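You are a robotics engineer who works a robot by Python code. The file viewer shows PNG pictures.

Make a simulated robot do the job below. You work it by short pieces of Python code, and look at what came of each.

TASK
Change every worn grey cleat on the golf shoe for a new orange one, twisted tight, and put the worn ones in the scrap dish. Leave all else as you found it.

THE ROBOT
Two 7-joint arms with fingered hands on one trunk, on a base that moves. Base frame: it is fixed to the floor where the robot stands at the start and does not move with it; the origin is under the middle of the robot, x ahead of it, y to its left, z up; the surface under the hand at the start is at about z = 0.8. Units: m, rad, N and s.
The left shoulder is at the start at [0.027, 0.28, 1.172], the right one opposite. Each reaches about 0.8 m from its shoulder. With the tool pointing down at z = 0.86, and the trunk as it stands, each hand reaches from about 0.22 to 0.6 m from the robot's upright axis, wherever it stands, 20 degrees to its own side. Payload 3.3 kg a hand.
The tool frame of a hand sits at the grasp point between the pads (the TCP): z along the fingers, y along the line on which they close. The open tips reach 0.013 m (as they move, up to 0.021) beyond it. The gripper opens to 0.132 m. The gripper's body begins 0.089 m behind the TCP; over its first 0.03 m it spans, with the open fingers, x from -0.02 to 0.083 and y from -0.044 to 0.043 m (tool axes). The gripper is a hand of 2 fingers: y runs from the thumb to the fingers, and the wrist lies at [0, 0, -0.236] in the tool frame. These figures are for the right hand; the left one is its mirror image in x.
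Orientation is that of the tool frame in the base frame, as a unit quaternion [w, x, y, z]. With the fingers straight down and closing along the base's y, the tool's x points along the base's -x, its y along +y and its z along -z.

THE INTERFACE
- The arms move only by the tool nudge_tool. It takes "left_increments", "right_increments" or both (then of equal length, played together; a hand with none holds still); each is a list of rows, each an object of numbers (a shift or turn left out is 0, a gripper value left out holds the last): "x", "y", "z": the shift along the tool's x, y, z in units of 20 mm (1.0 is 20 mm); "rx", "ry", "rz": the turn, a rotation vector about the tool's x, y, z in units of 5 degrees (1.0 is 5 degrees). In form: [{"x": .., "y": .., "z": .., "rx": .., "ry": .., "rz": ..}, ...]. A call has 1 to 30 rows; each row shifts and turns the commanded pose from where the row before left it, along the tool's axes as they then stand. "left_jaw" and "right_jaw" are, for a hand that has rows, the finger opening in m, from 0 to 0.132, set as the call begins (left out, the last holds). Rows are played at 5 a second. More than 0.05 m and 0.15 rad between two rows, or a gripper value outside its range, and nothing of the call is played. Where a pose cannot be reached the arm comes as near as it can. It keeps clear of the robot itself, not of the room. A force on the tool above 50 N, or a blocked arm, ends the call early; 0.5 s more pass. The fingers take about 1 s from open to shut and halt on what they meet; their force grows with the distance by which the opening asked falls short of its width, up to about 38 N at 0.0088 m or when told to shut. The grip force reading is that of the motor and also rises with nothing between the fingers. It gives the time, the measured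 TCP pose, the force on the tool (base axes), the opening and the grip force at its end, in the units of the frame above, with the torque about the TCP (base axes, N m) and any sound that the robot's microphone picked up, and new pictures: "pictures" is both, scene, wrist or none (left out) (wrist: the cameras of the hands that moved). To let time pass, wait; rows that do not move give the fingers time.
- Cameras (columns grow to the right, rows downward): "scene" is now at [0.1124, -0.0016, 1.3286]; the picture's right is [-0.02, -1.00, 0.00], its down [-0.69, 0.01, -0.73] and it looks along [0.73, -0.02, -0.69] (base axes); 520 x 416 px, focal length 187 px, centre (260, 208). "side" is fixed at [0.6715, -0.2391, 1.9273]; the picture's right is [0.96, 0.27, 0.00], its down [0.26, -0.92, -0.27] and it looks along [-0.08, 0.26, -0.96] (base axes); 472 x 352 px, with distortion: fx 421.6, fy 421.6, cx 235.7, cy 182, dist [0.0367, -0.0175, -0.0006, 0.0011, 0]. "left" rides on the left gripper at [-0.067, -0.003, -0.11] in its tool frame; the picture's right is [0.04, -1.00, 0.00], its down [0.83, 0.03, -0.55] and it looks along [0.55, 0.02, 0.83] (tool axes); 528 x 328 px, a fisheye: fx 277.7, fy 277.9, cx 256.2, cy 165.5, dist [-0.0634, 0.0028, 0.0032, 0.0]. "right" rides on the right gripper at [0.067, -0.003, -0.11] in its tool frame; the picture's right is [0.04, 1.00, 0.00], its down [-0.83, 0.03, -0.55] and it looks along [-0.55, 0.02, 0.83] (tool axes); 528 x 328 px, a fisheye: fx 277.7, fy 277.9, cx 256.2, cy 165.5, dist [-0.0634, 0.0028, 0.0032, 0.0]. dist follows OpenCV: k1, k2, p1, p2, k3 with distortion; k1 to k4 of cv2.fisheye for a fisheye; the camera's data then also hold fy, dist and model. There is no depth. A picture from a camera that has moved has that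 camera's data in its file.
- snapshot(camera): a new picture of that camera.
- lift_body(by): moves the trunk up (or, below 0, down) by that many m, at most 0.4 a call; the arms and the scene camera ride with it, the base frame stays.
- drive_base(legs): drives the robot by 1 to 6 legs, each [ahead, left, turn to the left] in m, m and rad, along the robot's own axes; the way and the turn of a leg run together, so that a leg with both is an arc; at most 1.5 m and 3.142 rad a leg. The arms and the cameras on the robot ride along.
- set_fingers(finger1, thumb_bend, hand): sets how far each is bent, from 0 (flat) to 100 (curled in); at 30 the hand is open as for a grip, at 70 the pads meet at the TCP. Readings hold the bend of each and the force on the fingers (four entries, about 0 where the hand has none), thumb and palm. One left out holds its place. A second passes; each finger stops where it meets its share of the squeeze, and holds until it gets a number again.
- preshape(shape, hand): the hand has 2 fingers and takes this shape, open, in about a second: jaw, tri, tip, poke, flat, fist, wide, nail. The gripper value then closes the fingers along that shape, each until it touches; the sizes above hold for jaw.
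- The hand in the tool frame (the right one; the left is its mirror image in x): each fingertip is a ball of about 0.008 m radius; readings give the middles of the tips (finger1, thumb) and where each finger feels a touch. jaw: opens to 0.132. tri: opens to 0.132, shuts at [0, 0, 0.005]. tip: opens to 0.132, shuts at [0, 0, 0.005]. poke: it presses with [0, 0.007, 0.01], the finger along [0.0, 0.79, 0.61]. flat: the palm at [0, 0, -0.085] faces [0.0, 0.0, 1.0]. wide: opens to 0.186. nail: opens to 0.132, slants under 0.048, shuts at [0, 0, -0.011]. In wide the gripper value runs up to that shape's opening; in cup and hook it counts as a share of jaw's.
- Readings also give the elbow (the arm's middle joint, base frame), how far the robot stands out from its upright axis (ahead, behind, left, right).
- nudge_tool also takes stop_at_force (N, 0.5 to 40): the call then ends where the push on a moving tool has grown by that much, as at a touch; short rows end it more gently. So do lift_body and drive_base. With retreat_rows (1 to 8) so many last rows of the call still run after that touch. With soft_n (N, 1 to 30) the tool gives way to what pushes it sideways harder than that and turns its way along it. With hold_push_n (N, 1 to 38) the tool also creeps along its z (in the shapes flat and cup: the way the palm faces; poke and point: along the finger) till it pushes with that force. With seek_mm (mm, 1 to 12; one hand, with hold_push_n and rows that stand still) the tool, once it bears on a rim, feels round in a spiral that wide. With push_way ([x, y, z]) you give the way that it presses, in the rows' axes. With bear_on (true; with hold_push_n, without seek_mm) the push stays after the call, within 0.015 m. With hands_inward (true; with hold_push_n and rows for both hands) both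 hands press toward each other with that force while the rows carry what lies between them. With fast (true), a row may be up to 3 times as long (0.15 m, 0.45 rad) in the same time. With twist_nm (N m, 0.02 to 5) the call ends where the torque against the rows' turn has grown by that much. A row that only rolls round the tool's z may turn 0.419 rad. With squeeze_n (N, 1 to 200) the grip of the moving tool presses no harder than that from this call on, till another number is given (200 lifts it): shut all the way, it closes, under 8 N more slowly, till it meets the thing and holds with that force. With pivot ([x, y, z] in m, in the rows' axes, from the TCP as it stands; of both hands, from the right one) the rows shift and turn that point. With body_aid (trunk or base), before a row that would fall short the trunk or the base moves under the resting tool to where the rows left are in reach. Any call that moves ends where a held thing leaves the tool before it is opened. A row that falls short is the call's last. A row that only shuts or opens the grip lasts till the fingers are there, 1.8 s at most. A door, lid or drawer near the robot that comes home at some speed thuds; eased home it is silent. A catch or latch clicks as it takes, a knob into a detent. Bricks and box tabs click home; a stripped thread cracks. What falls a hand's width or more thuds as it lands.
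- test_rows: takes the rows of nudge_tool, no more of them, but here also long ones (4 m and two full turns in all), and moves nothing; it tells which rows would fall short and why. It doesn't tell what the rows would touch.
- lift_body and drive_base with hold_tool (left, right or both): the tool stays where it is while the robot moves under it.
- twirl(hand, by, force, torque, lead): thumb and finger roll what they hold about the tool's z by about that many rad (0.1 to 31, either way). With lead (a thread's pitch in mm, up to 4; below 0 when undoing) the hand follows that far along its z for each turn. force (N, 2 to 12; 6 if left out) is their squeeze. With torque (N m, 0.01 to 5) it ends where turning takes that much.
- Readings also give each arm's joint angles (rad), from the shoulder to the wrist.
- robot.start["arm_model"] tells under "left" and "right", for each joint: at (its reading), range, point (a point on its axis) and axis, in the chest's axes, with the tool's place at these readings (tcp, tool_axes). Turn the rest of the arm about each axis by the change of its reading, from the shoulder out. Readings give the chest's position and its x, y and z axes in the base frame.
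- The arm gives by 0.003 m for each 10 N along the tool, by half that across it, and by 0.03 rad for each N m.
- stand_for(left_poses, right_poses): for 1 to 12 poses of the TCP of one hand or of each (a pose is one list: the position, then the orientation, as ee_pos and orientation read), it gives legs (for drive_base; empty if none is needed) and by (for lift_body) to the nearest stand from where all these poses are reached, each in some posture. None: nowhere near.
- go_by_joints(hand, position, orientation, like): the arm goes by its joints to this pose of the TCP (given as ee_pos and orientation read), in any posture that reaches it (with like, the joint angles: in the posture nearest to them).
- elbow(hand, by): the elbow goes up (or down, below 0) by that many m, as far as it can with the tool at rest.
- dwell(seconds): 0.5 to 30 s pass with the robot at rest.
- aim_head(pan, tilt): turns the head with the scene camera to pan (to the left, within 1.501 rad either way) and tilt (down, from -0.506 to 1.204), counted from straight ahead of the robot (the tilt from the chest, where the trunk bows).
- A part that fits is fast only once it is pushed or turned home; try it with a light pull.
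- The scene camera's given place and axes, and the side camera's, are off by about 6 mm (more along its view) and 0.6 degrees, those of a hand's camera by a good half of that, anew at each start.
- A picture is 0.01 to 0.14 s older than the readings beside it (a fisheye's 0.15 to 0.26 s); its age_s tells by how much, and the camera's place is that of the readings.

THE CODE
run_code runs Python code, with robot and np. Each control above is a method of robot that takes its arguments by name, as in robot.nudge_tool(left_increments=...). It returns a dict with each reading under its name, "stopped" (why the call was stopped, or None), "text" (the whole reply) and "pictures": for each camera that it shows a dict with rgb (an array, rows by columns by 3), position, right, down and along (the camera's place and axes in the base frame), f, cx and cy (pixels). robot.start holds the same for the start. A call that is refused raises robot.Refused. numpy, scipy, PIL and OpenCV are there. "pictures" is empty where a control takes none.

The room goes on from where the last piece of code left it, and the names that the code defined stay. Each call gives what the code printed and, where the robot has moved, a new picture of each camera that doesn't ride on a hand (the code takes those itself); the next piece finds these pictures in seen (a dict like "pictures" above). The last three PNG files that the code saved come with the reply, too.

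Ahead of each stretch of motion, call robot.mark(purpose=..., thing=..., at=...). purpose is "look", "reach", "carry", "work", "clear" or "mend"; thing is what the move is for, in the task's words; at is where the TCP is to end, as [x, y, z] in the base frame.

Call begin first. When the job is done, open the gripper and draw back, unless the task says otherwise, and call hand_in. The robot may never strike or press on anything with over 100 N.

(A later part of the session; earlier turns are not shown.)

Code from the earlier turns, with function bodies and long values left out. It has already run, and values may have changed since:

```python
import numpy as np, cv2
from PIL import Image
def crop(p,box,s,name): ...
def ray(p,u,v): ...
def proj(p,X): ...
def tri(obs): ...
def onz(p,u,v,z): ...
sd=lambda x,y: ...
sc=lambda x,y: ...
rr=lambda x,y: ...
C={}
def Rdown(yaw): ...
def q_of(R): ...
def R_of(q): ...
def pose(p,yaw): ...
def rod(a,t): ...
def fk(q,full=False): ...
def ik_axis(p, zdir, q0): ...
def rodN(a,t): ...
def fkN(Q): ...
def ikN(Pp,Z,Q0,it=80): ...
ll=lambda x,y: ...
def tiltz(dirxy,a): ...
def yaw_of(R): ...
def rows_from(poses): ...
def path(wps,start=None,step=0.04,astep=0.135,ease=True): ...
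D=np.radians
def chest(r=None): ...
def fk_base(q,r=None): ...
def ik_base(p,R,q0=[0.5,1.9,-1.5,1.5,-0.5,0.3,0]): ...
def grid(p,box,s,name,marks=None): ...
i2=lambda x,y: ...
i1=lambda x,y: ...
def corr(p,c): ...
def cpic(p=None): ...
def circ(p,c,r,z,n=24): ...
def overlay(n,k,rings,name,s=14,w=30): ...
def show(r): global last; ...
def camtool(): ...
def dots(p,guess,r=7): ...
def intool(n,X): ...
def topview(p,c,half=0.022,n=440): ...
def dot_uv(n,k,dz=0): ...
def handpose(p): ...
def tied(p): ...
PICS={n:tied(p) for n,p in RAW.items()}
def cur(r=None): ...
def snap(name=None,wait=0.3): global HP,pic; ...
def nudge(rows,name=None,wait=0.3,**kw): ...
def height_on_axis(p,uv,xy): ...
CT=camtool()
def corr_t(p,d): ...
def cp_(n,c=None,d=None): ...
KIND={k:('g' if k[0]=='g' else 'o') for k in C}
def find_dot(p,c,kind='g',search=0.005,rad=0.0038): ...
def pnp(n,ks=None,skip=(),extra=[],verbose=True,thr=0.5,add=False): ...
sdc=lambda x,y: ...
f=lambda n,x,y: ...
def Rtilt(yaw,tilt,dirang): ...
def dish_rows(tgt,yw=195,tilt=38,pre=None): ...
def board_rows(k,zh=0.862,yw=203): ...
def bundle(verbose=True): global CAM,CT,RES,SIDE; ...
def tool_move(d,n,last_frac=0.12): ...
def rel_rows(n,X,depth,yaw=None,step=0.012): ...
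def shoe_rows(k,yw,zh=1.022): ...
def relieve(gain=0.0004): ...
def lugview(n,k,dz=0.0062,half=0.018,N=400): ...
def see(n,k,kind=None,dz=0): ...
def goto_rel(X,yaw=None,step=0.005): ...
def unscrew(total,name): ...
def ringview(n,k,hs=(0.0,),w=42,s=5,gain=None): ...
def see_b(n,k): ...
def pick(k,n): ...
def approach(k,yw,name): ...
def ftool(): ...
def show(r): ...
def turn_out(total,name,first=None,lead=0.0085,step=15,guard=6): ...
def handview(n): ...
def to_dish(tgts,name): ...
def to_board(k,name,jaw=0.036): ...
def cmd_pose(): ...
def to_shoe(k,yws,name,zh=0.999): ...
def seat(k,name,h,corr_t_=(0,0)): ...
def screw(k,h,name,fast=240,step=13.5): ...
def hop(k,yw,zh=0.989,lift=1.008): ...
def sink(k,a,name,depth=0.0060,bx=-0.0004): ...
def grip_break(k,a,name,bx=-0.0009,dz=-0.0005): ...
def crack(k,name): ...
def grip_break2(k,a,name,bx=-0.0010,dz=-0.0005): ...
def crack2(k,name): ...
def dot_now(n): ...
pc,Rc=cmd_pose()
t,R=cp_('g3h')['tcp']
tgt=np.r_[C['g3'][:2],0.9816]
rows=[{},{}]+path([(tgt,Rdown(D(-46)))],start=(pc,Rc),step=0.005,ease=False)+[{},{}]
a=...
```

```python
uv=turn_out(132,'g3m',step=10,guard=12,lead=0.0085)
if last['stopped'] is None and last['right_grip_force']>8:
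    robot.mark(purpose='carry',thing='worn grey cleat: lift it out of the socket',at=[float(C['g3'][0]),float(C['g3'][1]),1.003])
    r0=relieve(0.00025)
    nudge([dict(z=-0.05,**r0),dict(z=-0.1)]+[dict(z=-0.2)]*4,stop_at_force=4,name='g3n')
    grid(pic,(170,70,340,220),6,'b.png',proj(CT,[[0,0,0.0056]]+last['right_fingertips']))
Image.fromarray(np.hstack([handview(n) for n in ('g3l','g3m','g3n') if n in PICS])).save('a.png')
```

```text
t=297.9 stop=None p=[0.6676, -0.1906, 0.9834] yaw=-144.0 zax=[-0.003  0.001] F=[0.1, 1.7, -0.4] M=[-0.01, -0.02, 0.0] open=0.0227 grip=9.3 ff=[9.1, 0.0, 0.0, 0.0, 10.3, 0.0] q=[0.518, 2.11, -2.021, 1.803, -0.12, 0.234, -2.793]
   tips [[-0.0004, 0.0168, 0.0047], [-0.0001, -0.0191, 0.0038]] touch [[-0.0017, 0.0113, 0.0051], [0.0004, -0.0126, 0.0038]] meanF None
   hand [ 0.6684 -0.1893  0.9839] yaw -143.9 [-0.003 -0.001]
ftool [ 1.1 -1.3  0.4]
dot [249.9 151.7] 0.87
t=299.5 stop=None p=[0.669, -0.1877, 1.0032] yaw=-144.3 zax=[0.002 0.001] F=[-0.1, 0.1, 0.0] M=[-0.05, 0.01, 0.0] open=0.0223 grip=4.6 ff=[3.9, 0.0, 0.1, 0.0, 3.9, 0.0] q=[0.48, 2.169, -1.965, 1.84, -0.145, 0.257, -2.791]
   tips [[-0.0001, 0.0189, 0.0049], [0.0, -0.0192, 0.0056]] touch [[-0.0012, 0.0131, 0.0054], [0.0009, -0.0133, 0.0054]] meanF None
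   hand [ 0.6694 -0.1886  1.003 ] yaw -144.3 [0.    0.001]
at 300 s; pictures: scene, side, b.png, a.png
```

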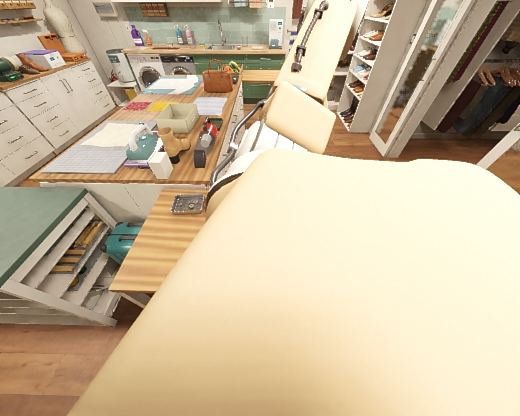

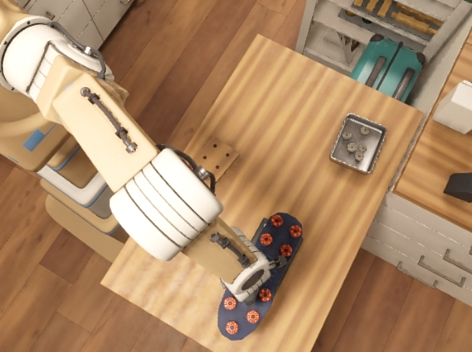

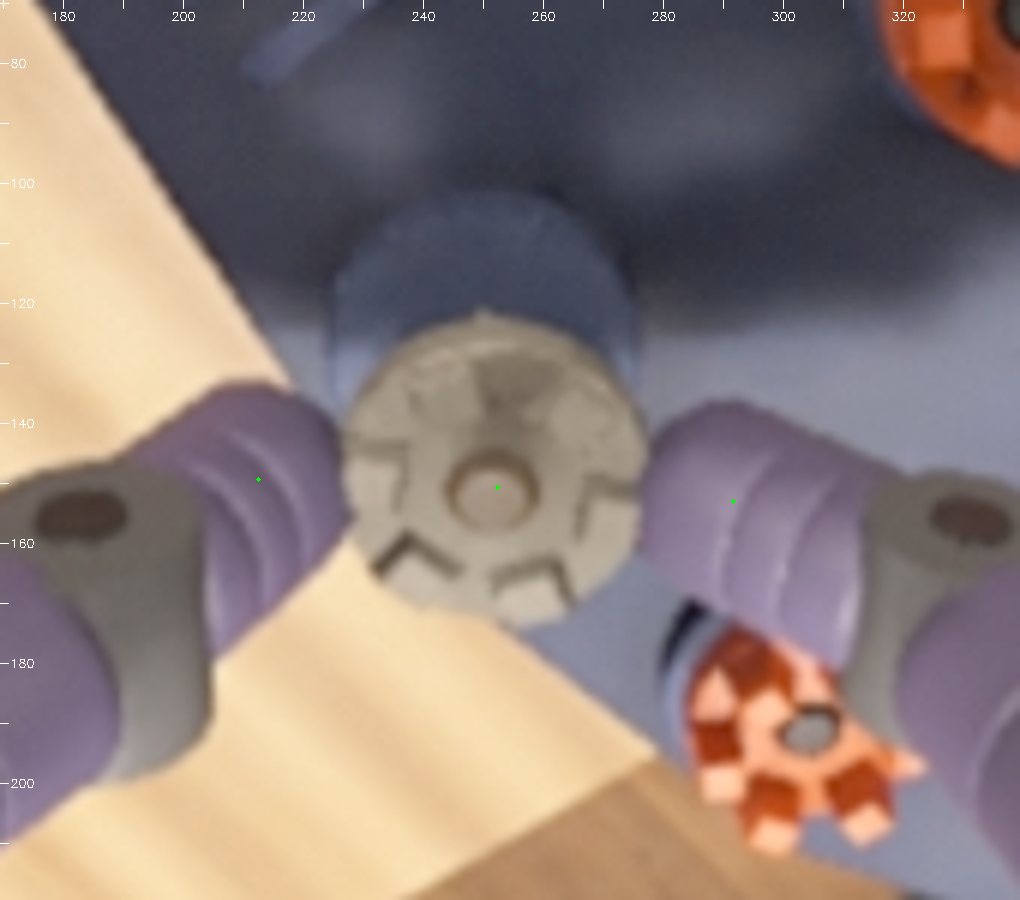

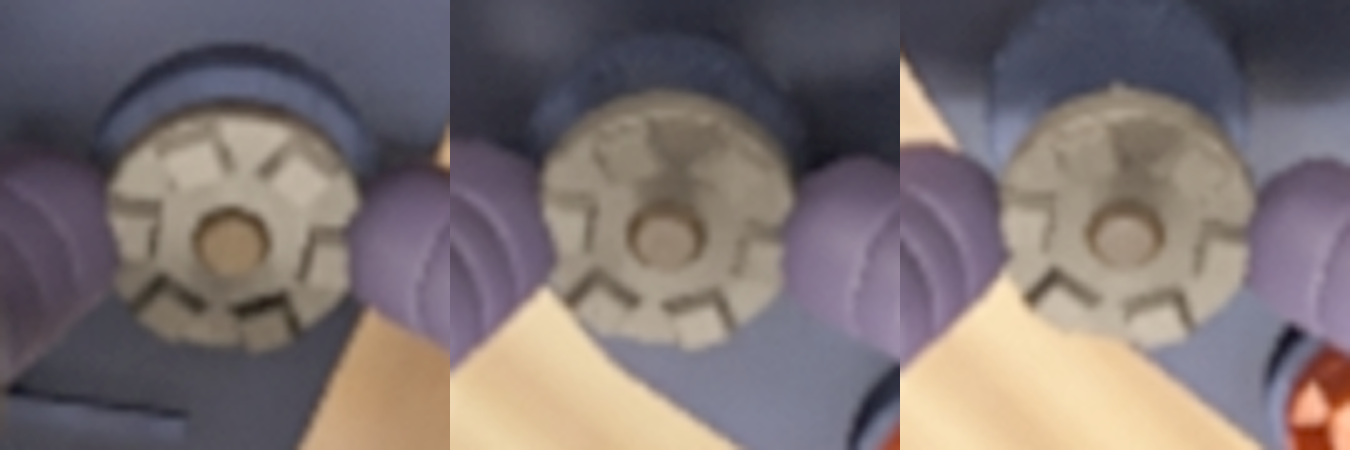

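```python
KIND['g3']=None
ok=to_dish([(0.845,0.245,0.838),(0.85,0.245,0.84)],'d7')
print(ok);crop(pic,(80,0,420,310),3,'c.png')
```

```text
t=303.0 stop=None p=[0.8418, 0.2449, 0.8372] yaw=-168.7 zax=[0.541 0.293] F=[-0.1, -0.3, 0.8] M=[0.01, 0.01, -0.02] open=0.0223 grip=5.6 ff=[7.7, 0.0, 0.0, 0.0, 7.7, 0.0] q=[0.457, 0.951, -0.993, 0.901, -0.236, -0.407, -2.665]
   tips [[0.0001, 0.0182, 0.0049], [0.0004, -0.0179, 0.0038]] touch [[0.0001, 0.0128, 0.0057], [0.0004, -0.0118, 0.0041]] meanF None
   hand [0.8434 0.2437 0.8386] yaw -168.4 [0.542 0.291]
True
at 303 s; pictures: scene, side, c.png
```

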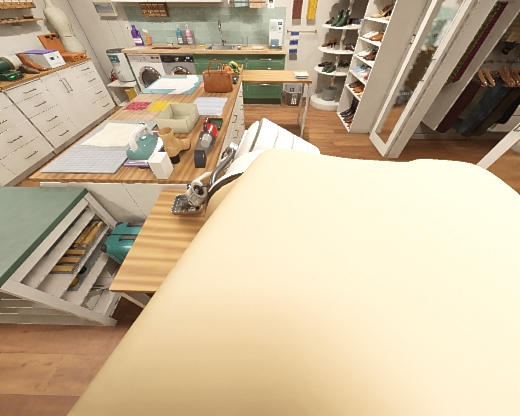

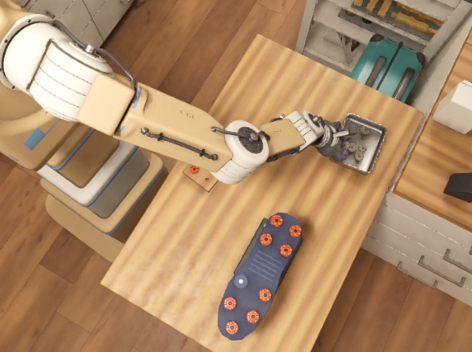

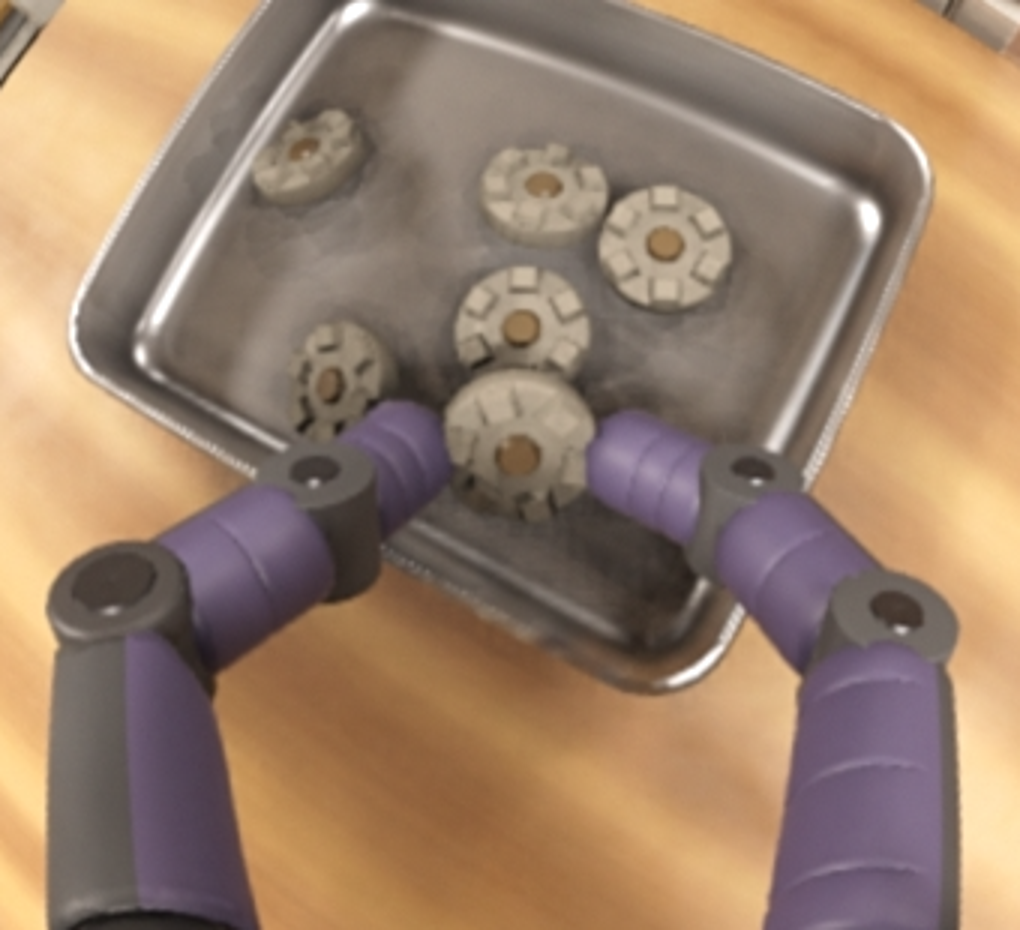

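```python
ok=to_board('n1','b0')
print(ok)
if ok: print(pick('n1','b0'))
```

```text
t=304.5 stop=None p=[0.8421, 0.2449, 0.8372] yaw=-168.3 zax=[0.543 0.293] F=[0.6, 1.0, -1.4] M=[0.02, 0.01, 0.0] open=0.036 grip=0.1 ff=[0.1, 0.0, 0.0, 0.2, 0.1, 0.0] q=[0.457, 0.951, -0.997, 0.899, -0.234, -0.407, -2.669]
   tips [[0.0, 0.0267, 0.0046], [0.0001, -0.0257, 0.0042]] touch None meanF [-0.19, -0.05, 0.08]
   hand [0.8427 0.2442 0.8387] yaw -168.3 [0.545 0.293]
t=308.4 stop=None p=[0.4669, 0.0735, 0.8424] yaw=-156.7 zax=[0.002 0.   ] F=[-0.1, 0.3, 0.7] M=[0.0, 0.02, -0.01] open=0.036 grip=0.0 ff=[0.1, 0.0, 0.0, 0.0, 0.0, 0.1] q=[0.147, 1.169, -1.1, 2.107, -0.881, -0.798, -1.812]
   tips [[0.0, 0.0267, 0.0046], [0.0001, -0.0257, 0.0042]] touch None meanF [-0.1, 0.13, -0.08]
   hand [0.4684 0.0737 0.8443] yaw -156.8 [0.001 0.   ]
True
see n1 [247.4 136.8] score 0.74 in tool [-0.003  -0.0029  0.0251]
t=309.7 stop=None p=[0.4624, 0.0753, 0.8271] yaw=-156.7 zax=[0.004 0.001] F=[0.9, 0.3, 3.9] M=[-0.08, -0.03, 0.01] open=0.0363 grip=0.1 ff=[3.1, 0.0, 0.0, 0.0, 0.2, 0.0] q=[0.134, 1.126, -1.112, 2.049, -0.836, -0.81, -1.864]
   tips [[0.0, 0.0267, 0.0046], [0.0001, -0.0257, 0.0042]] touch [[-0.0009, 0.0251, 0.0145], None] meanF [1.22, -0.25, 3.5]
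   hand [0.4662 0.0758 0.8284] yaw -156.8 [ 0.002 -0.002]
see n1 [254.9 147.4] score 0.79 in tool [-0.0003  0.0012  0.0092]
t=311.2 stop=None p=[0.4626, 0.074, 0.828] yaw=-156.8 zax=[0.002 0.002] F=[0.2, -0.5, 0.4] M=[-0.01, 0.03, 0.0] open=0.022 grip=22.1 ff=[19.1, 0.0, 0.1, 0.0, 19.2, 0.0] q=[0.129, 1.129, -1.112, 2.051, -0.824, -0.808, -1.873]
   tips [[0.0001, 0.0182, 0.004], [0.0009, -0.0174, 0.0045]] touch [[0.0003, 0.0133, 0.0048], [0.0002, -0.0111, 0.0043]] meanF [0.28, 0.0, 1.42]
   hand [0.4635 0.0738 0.8282] yaw -156.8 [0.001 0.   ]
see n1 [252.7 146.2] score 0.78 in tool [0.0005 0.0001 0.009 ]
True
at 311 s; pictures: scene, side, c.png, a.png
```

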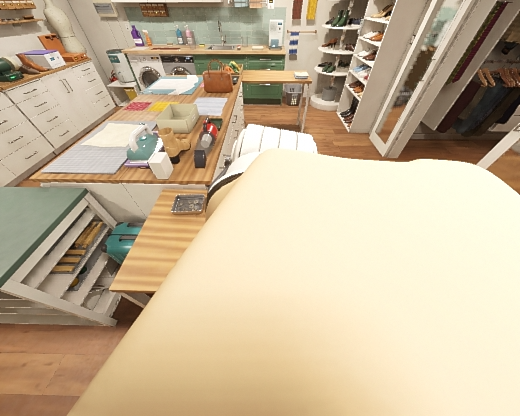

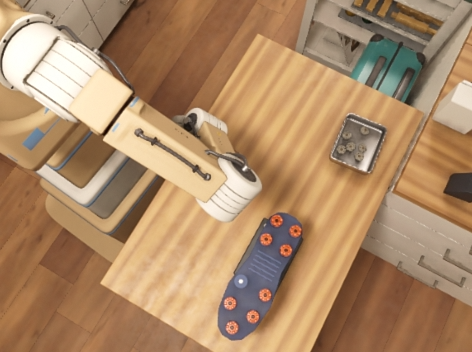

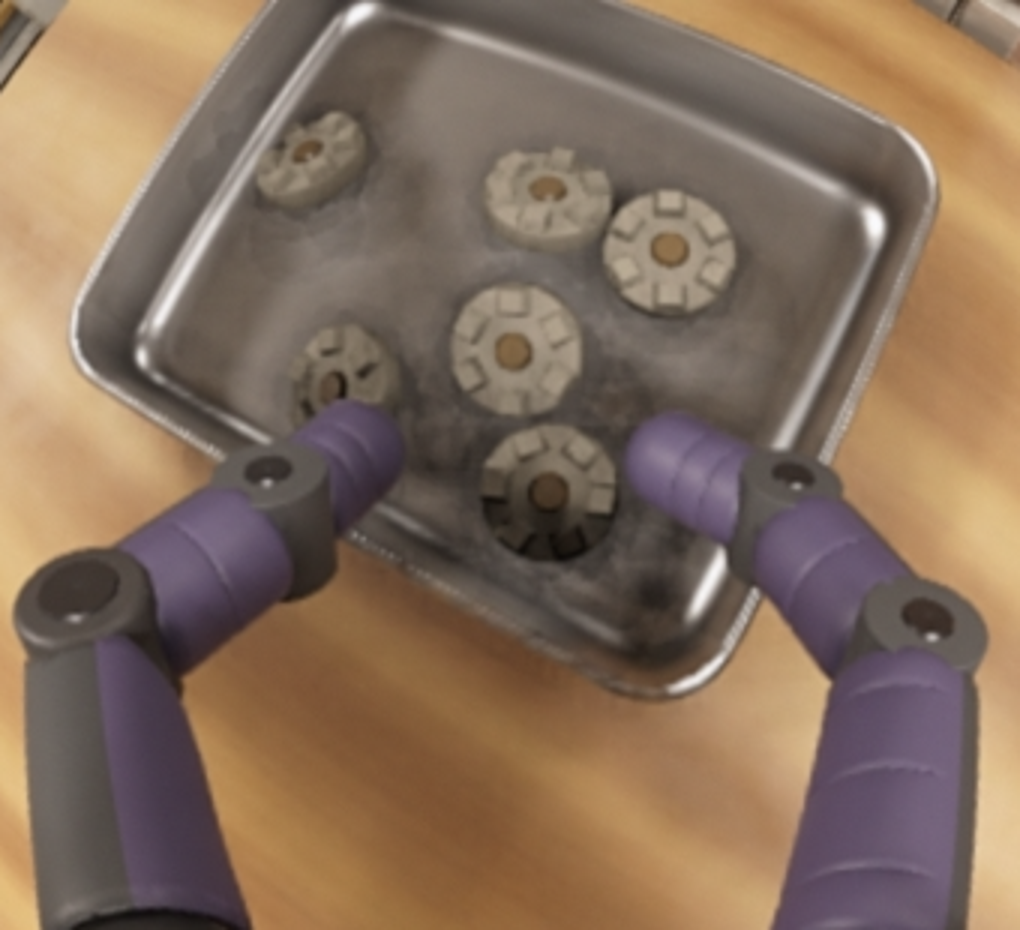

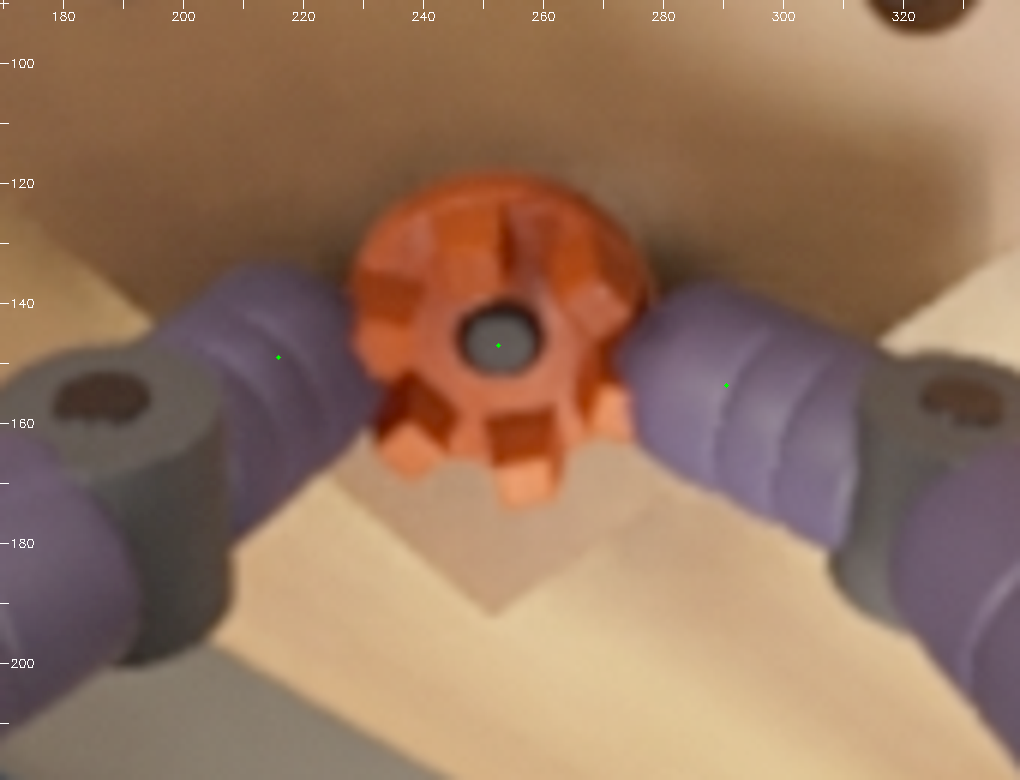

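```python
KIND['n1']=None
res=to_shoe('g3',[212,205],'s10')
print(res)
```

```text
t=315.1 stop=None p=[0.6696, -0.1898, 0.999] yaw=-148.0 zax=[0.001 0.002] F=[0.1, 0.4, 0.4] M=[-0.01, -0.03, 0.02] open=0.0211 grip=21.8 ff=[19.2, 0.0, 0.1, 0.0, 19.2, 0.0] q=[0.457, 2.147, -1.974, 1.827, -0.108, 0.255, -2.712]
   tips [[0.0001, 0.0182, 0.004], [0.0, -0.0161, 0.004]] touch [[0.0004, 0.0133, 0.0048], [0.0001, -0.0104, 0.0041]] meanF [-0.04, -0.24, -0.24]
   hand [ 0.6721 -0.1889  0.9989] yaw -147.9 [ 0.001 -0.001]
pnp [-0.   1.5  0.3  0.9  0.5  1.8] {'g4': ([0.3, 0.5], 0.81), 'g5': ([-0.3, -1.0], 0.55)}
socket in tool [-0.0035 -0.0026  0.027 ] held [253.9 144.9] [0.0014 0.0006 0.0088] [6.109, -0.349]
(array([-0.0034511 , -0.00262634,  0.02702802]), array([0.0014, 0.0006, 0.0088]))
at 315 s; pictures: scene, side, a.png
```

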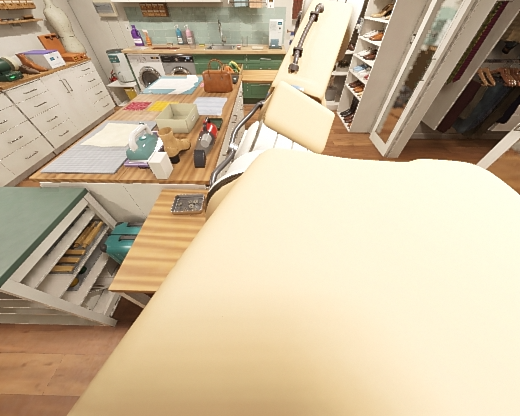

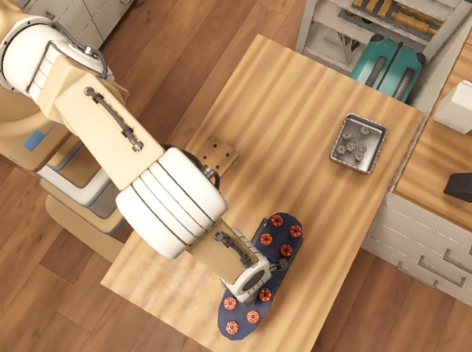

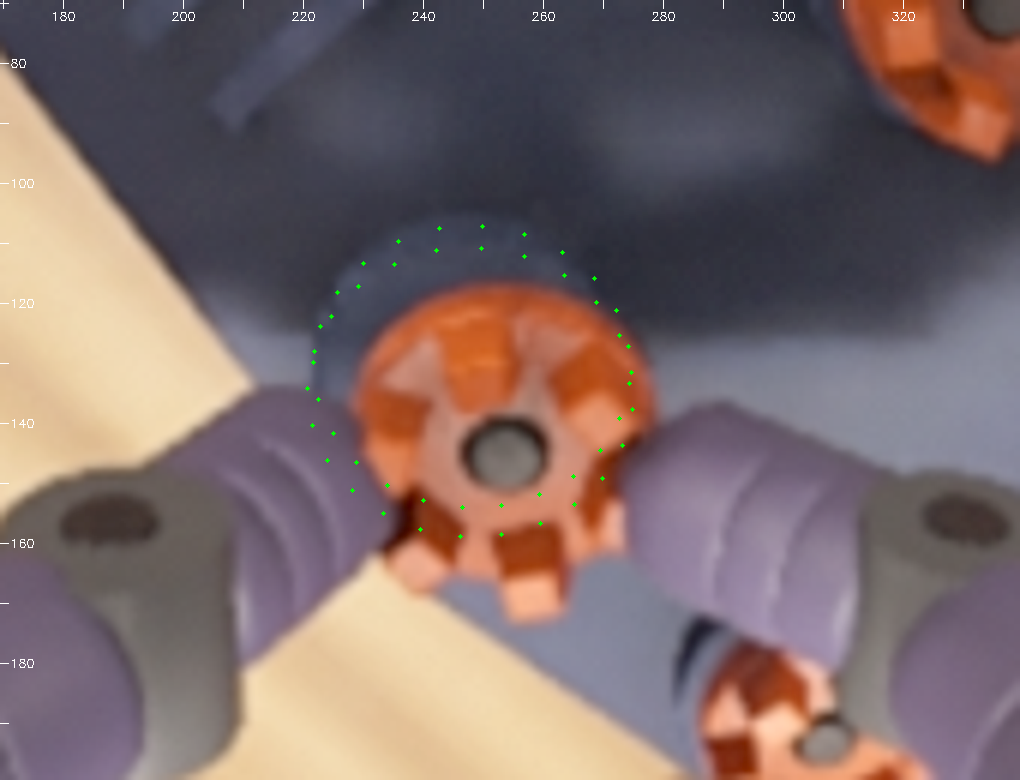

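```python
h=np.array([0.0009,0.0005,0.0088])
ok=seat('g3','s10',h,corr_t_=(0.0007,-0.0002));print(ok)
if ok:
    screw('g3',h,'s10')
    snap('s10d',0.3);KIND['g3']='o'
    Image.fromarray(np.hstack([handview(n) for n in ('s10a','s10b','s10d')])).save('a.png')
```

```text
t=316.6 stop=stopped in row 5 (right hand): the force on the tool changed by as much as was asked; the commanded pose now lies on the row's line, as far along as the tool got p=[0.6666, -0.1885, 0.9886] yaw=-148.0 zax=[-0.008 -0.   ] F=[2.8, -0.3, -3.6] M=[-0.01, -0.04, -0.02] open=0.0216 grip=22.1 ff=[19.8, 0.0, 0.0, 0.1, 18.2, 0.0] q=[0.464, 2.121, -1.993, 1.827, -0.096, 0.236, -2.707]
   tips [[0.0001, 0.0182, 0.004], [0.0, -0.0161, 0.004]] touch [[-0.0001, 0.0133, 0.0046], [0.0001, -0.0115, 0.0042]] meanF None
   !! stopped in row 5 (right hand) the force on the tool changed by as much as was asked; the commanded pose now lies on the row's line, as far along as the tool got
   hand [ 0.667  -0.1888  0.9889] yaw -147.9 [-0.007 -0.001]
True
t=320.9 stop=None p=[0.6693, -0.1898, 0.9876] yaw=-28.4 zax=[-0.002  0.   ] F=[5.8, -1.4, 1.5] M=[-0.02, -0.02, 0.0] open=0.0215 grip=22.3 ff=[20.9, 0.0, 0.0, 0.0, 19.9, 0.0] q=[1.133, 2.29, -2.005, 1.773, -0.763, 0.14, 1.204]
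   tips [[0.0, 0.0164, 0.0044], [0.0, -0.0161, 0.004]] touch [[0.0001, 0.0135, 0.0055], [-0.0001, -0.0106, 0.0052]] meanF None
   hand [ 0.6693 -0.1897  0.9866] yaw -28.4 [-0.001  0.   ]
room 116.97736230039438 {'x': -0.11537251958265893, 'y': 0.030482006798130637}
t=323.7 stop=stopped in row 10 (right hand): the torque grew by the amount asked; the commanded pose is now the measured one p=[0.6679, -0.1899, 0.9866] yaw=-78.4 zax=[-0.007 -0.002] F=[-0.7, -1.3, 2.1] M=[0.02, -0.04, 0.27] open=0.0216 grip=37.7 ff=[35.5, 0.0, 0.0, 0.1, 36.4, 0.0] q=[1.271, 2.321, -1.986, 1.745, -0.913, 0.099, 2.014]
   tips [[0.0, 0.0164, 0.0044], [-0.0002, -0.0161, 0.0027]] touch [[-0.0002, 0.0134, 0.0042], [-0.0003, -0.0112, 0.0033]] meanF None
   !! stopped in row 10 (right hand) the torque grew by the amount asked; the commanded pose is now the measured one
   hand [ 0.6686 -0.1896  0.9861] yaw -78.3 [-0.006 -0.002]
   hand [ 0.6686 -0.1896  0.9861] yaw -78.3 [-0.006 -0.002]
at 324 s; pictures: scene, side, a.png
```

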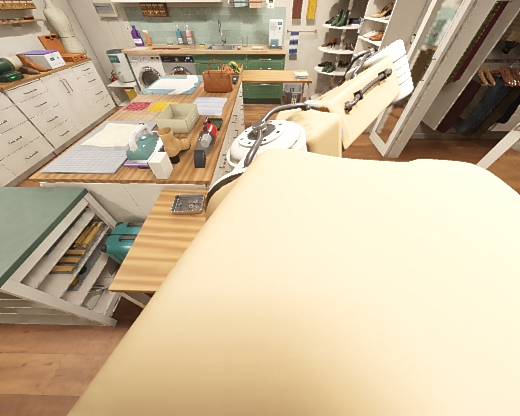

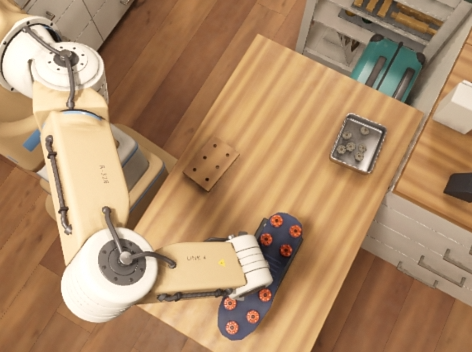

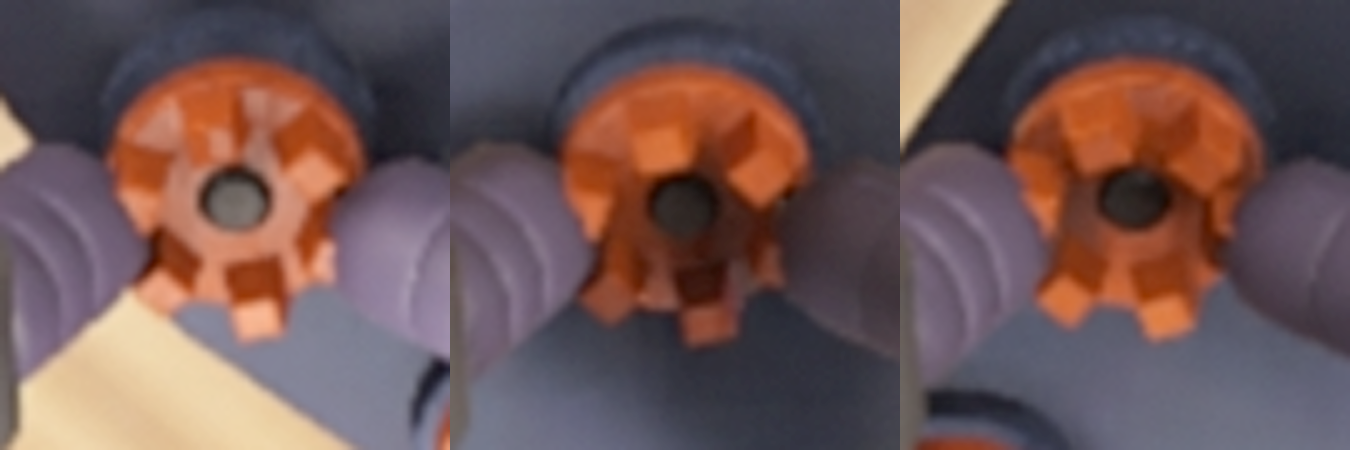

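```python
nudge([dict(rz=0.5)]*4,name='s10e',hold_push_n=4,twist_nm=0.15,pivot=[0.0009,0.0005,0],wait=0.3)
for n in ('s10d','s10e'): pnp(n,verbose=False)
Image.fromarray(np.hstack([lugview(n,'g3',0.0062) for n in ('s10d','s10e')])).save('b.png')
Image.fromarray(np.hstack([handview(n) for n in ('s10d','s10e')])).save('a.png')
```

```text
t=325.0 stop=None p=[0.6674, -0.1922, 0.9859] yaw=-88.5 zax=[-0.001 -0.004] F=[0.3, -3.7, 3.8] M=[0.0, -0.02, 0.26] open=0.0208 grip=38.1 ff=[31.0, 0.1, 0.1, 0.0, 36.6, 0.0] q=[1.299, 2.332, -1.984, 1.74, -0.941, 0.087, 2.173]
   tips [[-0.0001, 0.0167, 0.004], [-0.0004, -0.0148, 0.0024]] touch [[0.0008, 0.0117, 0.004], [0.0014, -0.011, 0.0043]] meanF None
   hand [ 0.6672 -0.1925  0.9854] yaw -88.4 [-0.003 -0.003]
at 325 s; pictures: scene, side, b.png, a.png
```

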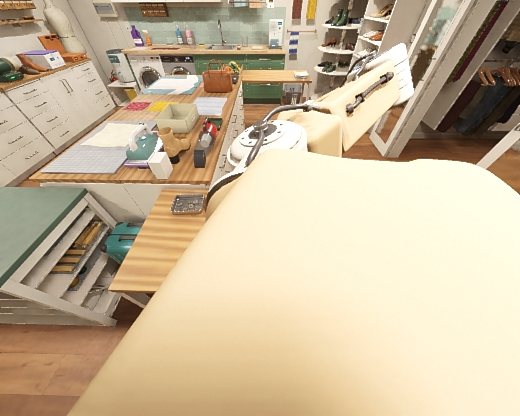

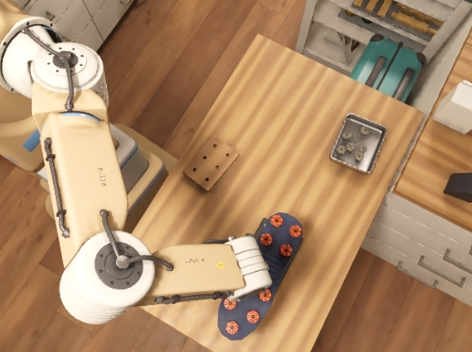

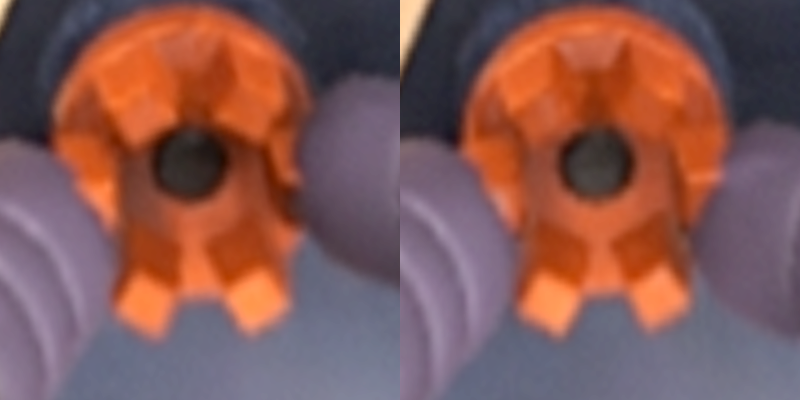

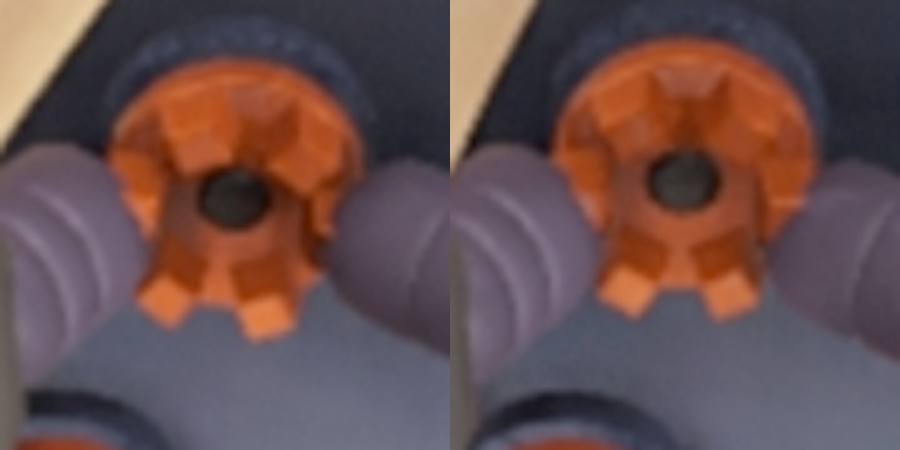

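```python
p,R=cmd_pose();print(p)
end=np.array([0.50,-0.20,1.10])
w=[(p+[0,0,0.03],R),(p+[-0.04,0,0.085],R),(end,Rdown(D(-88)))]
rows=path(w,start=(p,R));t=robot.test_rows(right_increments=rows)['text'];print(len(rows),t[:400])
if 'every row' in t:
    robot.mark(purpose='clear',thing='new orange cleat, tight in the shoe',at=[float(v) for v in end])
    nudge([{},{}],right_jaw=0.036,wait=0,name='f0')
    if last['right_opening']>0.032:
        nudge(rows+[{},{}],name='f1')
        Image.fromarray(pic['rgb']).resize((1056,656)).save('a.png')
        Image.fromarray(PICS['f0']['rgb']).resize((1056,656)).save('b.png')
```

```text
[ 0.66655317 -0.19026682  0.98470221]
7 every row is in reach
right fingertips at the last pose, as now bent (base frame): [[0.517, -0.199, 1.096], [0.486, -0.2, 1.098]]
t=326.9 stop=None p=[0.6683, -0.1919, 0.9848] yaw=-88.5 zax=[-0.001 -0.004] F=[-0.2, 0.1, 0.2] M=[0.01, -0.03, 0.0] open=0.036 grip=0.0 ff=[0.0, 0.1, 0.0, 0.0, 0.0, 0.0] q=[1.297, 2.332, -1.983, 1.74, -0.939, 0.087, 2.175]
   tips [[0.0, 0.026, 0.0052], [-0.0005, -0.0258, 0.0048]] touch None meanF [-0.16, -0.82, 0.84]
   hand [ 0.6692 -0.1918  0.9854] yaw -88.5 [-0.002 -0.004]
t=329.2 stop=None p=[0.5014, -0.1991, 1.1001] yaw=-88.5 zax=[-0.001 -0.004] F=[0.4, -1.2, 0.4] M=[-0.01, 0.0, 0.0] open=0.036 grip=0.1 ff=[0.0, 0.0, 0.0, 0.0, 0.0, 0.0] q=[0.173, 2.545, -2.327, 2.447, 0.258, 0.122, 2.182]
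   tips [[0.0, 0.026, 0.0052], [-0.0005, -0.0258, 0.0048]] touch None meanF [-0.1, -0.23, -0.09]
   hand [ 0.5031 -0.1984  1.0977] yaw -88.4 [-0.003 -0.005]
at 329 s; pictures: scene, side, a.png, b.png
```

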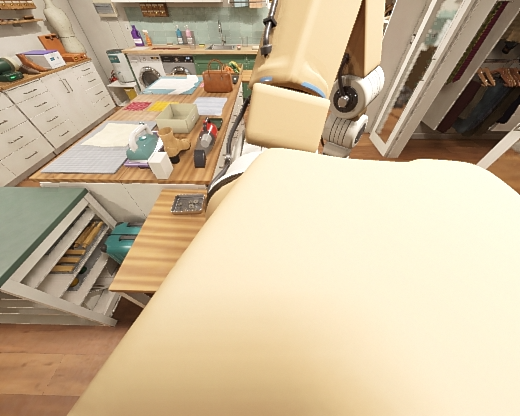

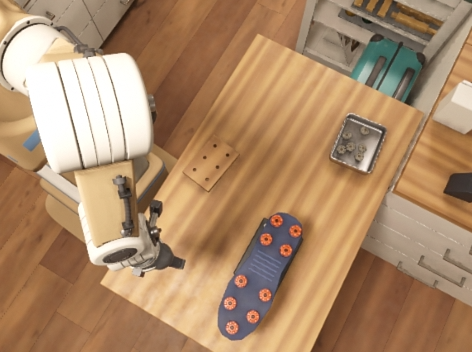

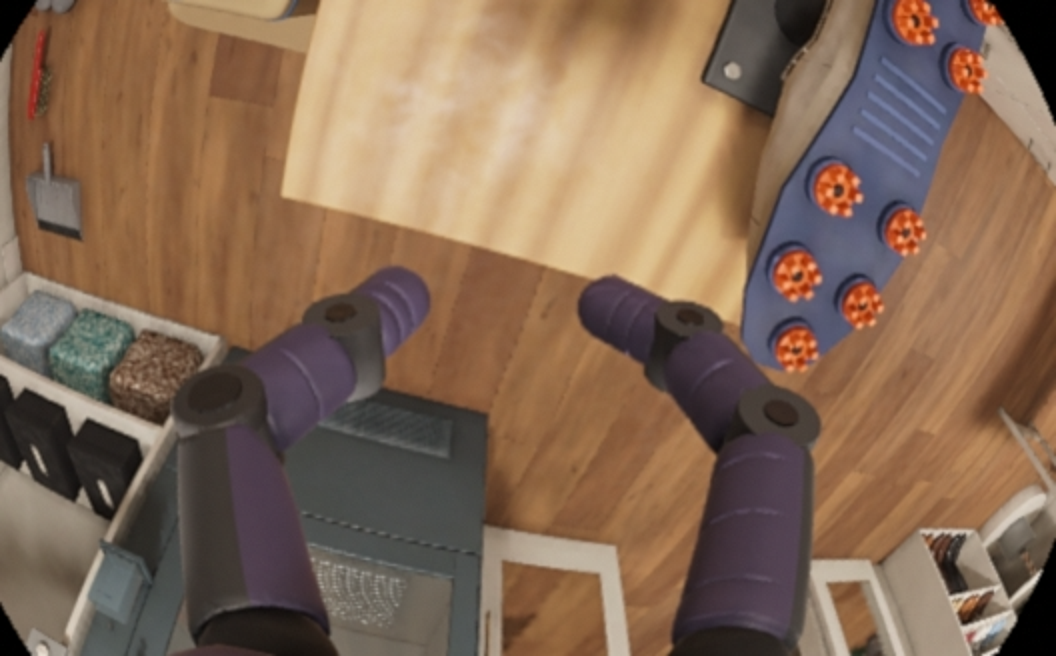

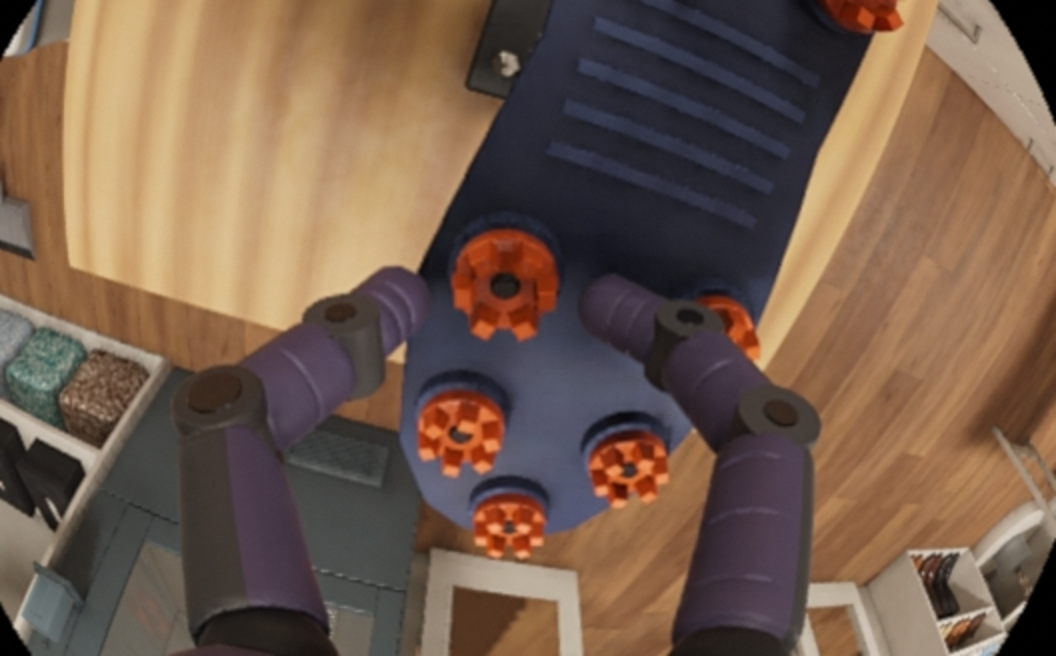

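```python
s0=robot.start['pictures']['side']['rgb'];s1=robot.snapshot(camera='side')['pictures']['side']['rgb']
f=lambda im:cv2.resize(im[100:350,170:400],None,fx=3,fy=3,interpolation=cv2.INTER_CUBIC)
Image.fromarray(np.hstack([f(s0),f(s1)])).save('a.png')
Image.fromarray(cv2.resize(s1[105:180,322:395],None,fx=10,fy=10,interpolation=cv2.INTER_CUBIC)).save('c.png')
Image.fromarray(cv2.resize(PICS['f1']['rgb'][0:200,360:510],None,fx=5,fy=5,interpolation=cv2.INTER_CUBIC)).save('b.png')
try:
    pnp('f1');p_=cp_('f1')
    for k in ('o1','o2','o3','g1','g2','g3','g4','g5','g6'):
        try:
            uv,s=find_dot(p_,C[k],'o');print(k,uv.round(1),round(s,2),np.round(height_on_axis(p_,uv,C[k][:2]),4))
        except Exception as e: print(k,'n/a')
except Exception as e: print(e)
```

```text
pnp: nothing
o1 [467.  -21.7] 0.09 [0.9697 0.0027]
o2 [482.4  36.4] 0.46 [0.9708 0.002 ]
o3 [398.2 135.2] 0.35 [0.9697 0.0013]
g1 [492.3   3.5] 0.35 [0.9711 0.0025]
g2 [455.5  11.5] 0.45 [0.9692 0.0019]
g3 [417.5  96.3] 0.39 [0.9721 0.0021]
g4 [453.7 113.9] 0.32 [0.9731 0.0027]
g5 [431.6 149.9] 0.39 [0.9711 0.0028]
g6 [398.3 171.9] 0.29 [0.9701 0.0015]
at 329 s; pictures: a.png, c.png, b.png
```

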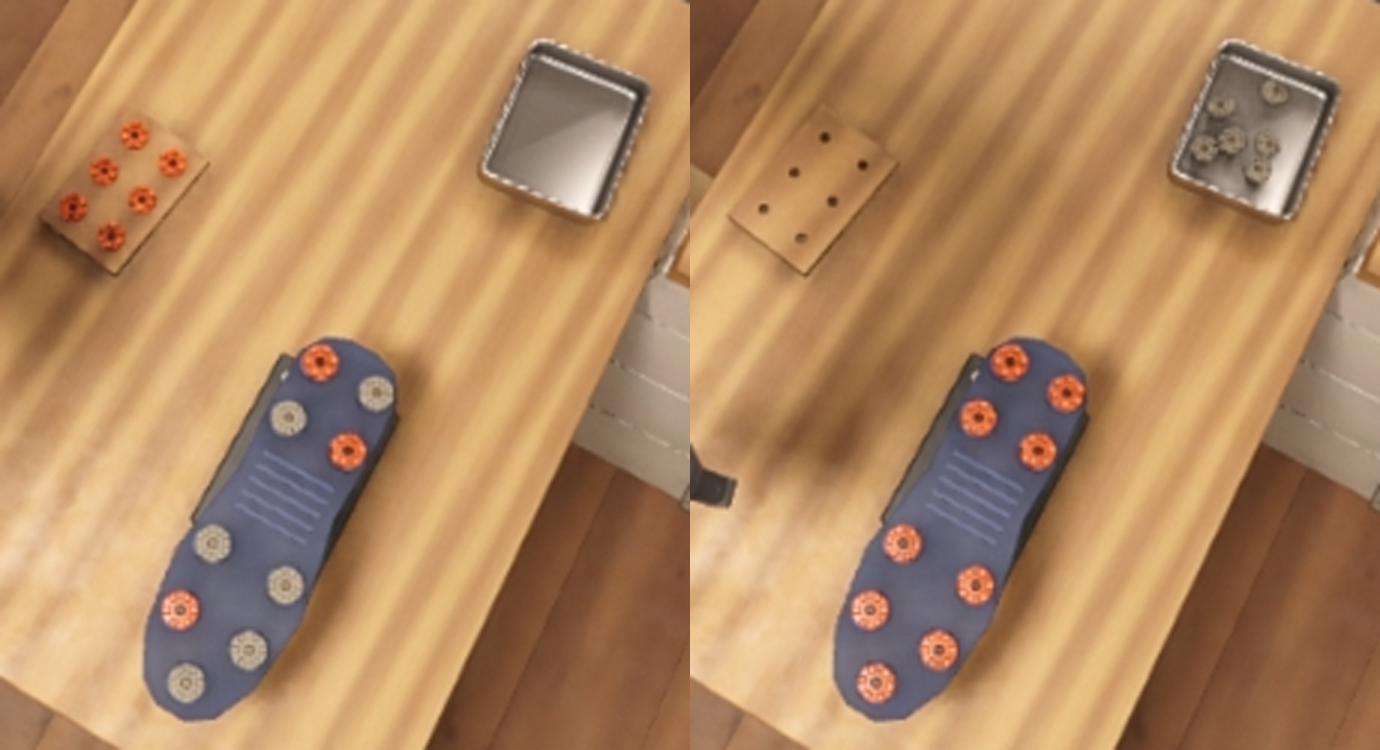

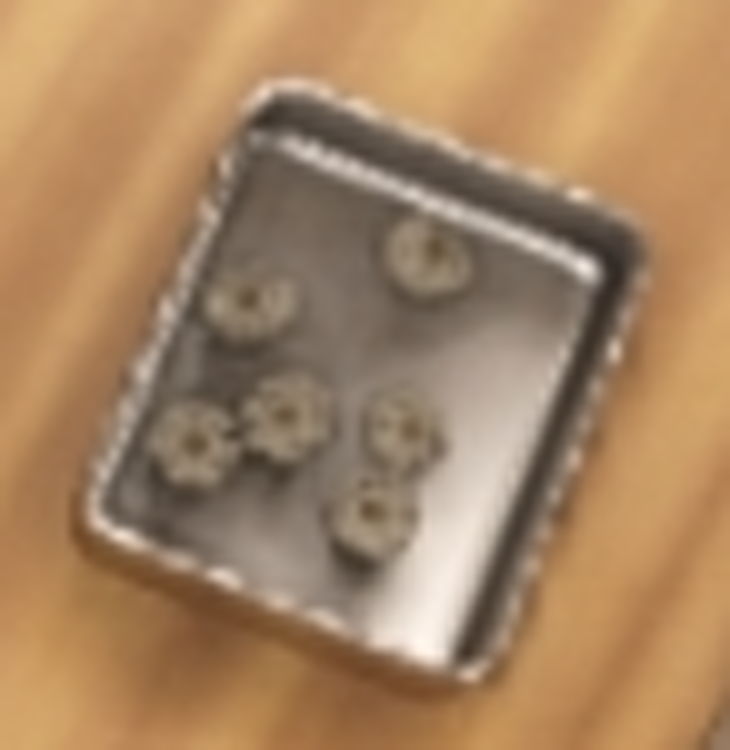

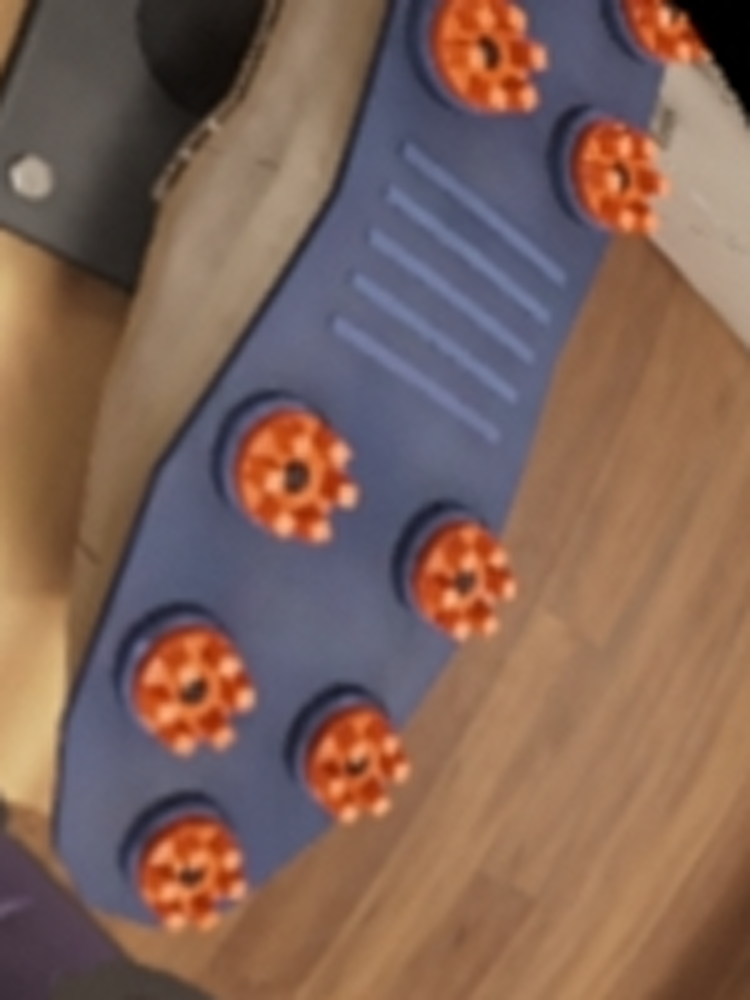

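Request:
hand_in()

```text
Handed in.
```

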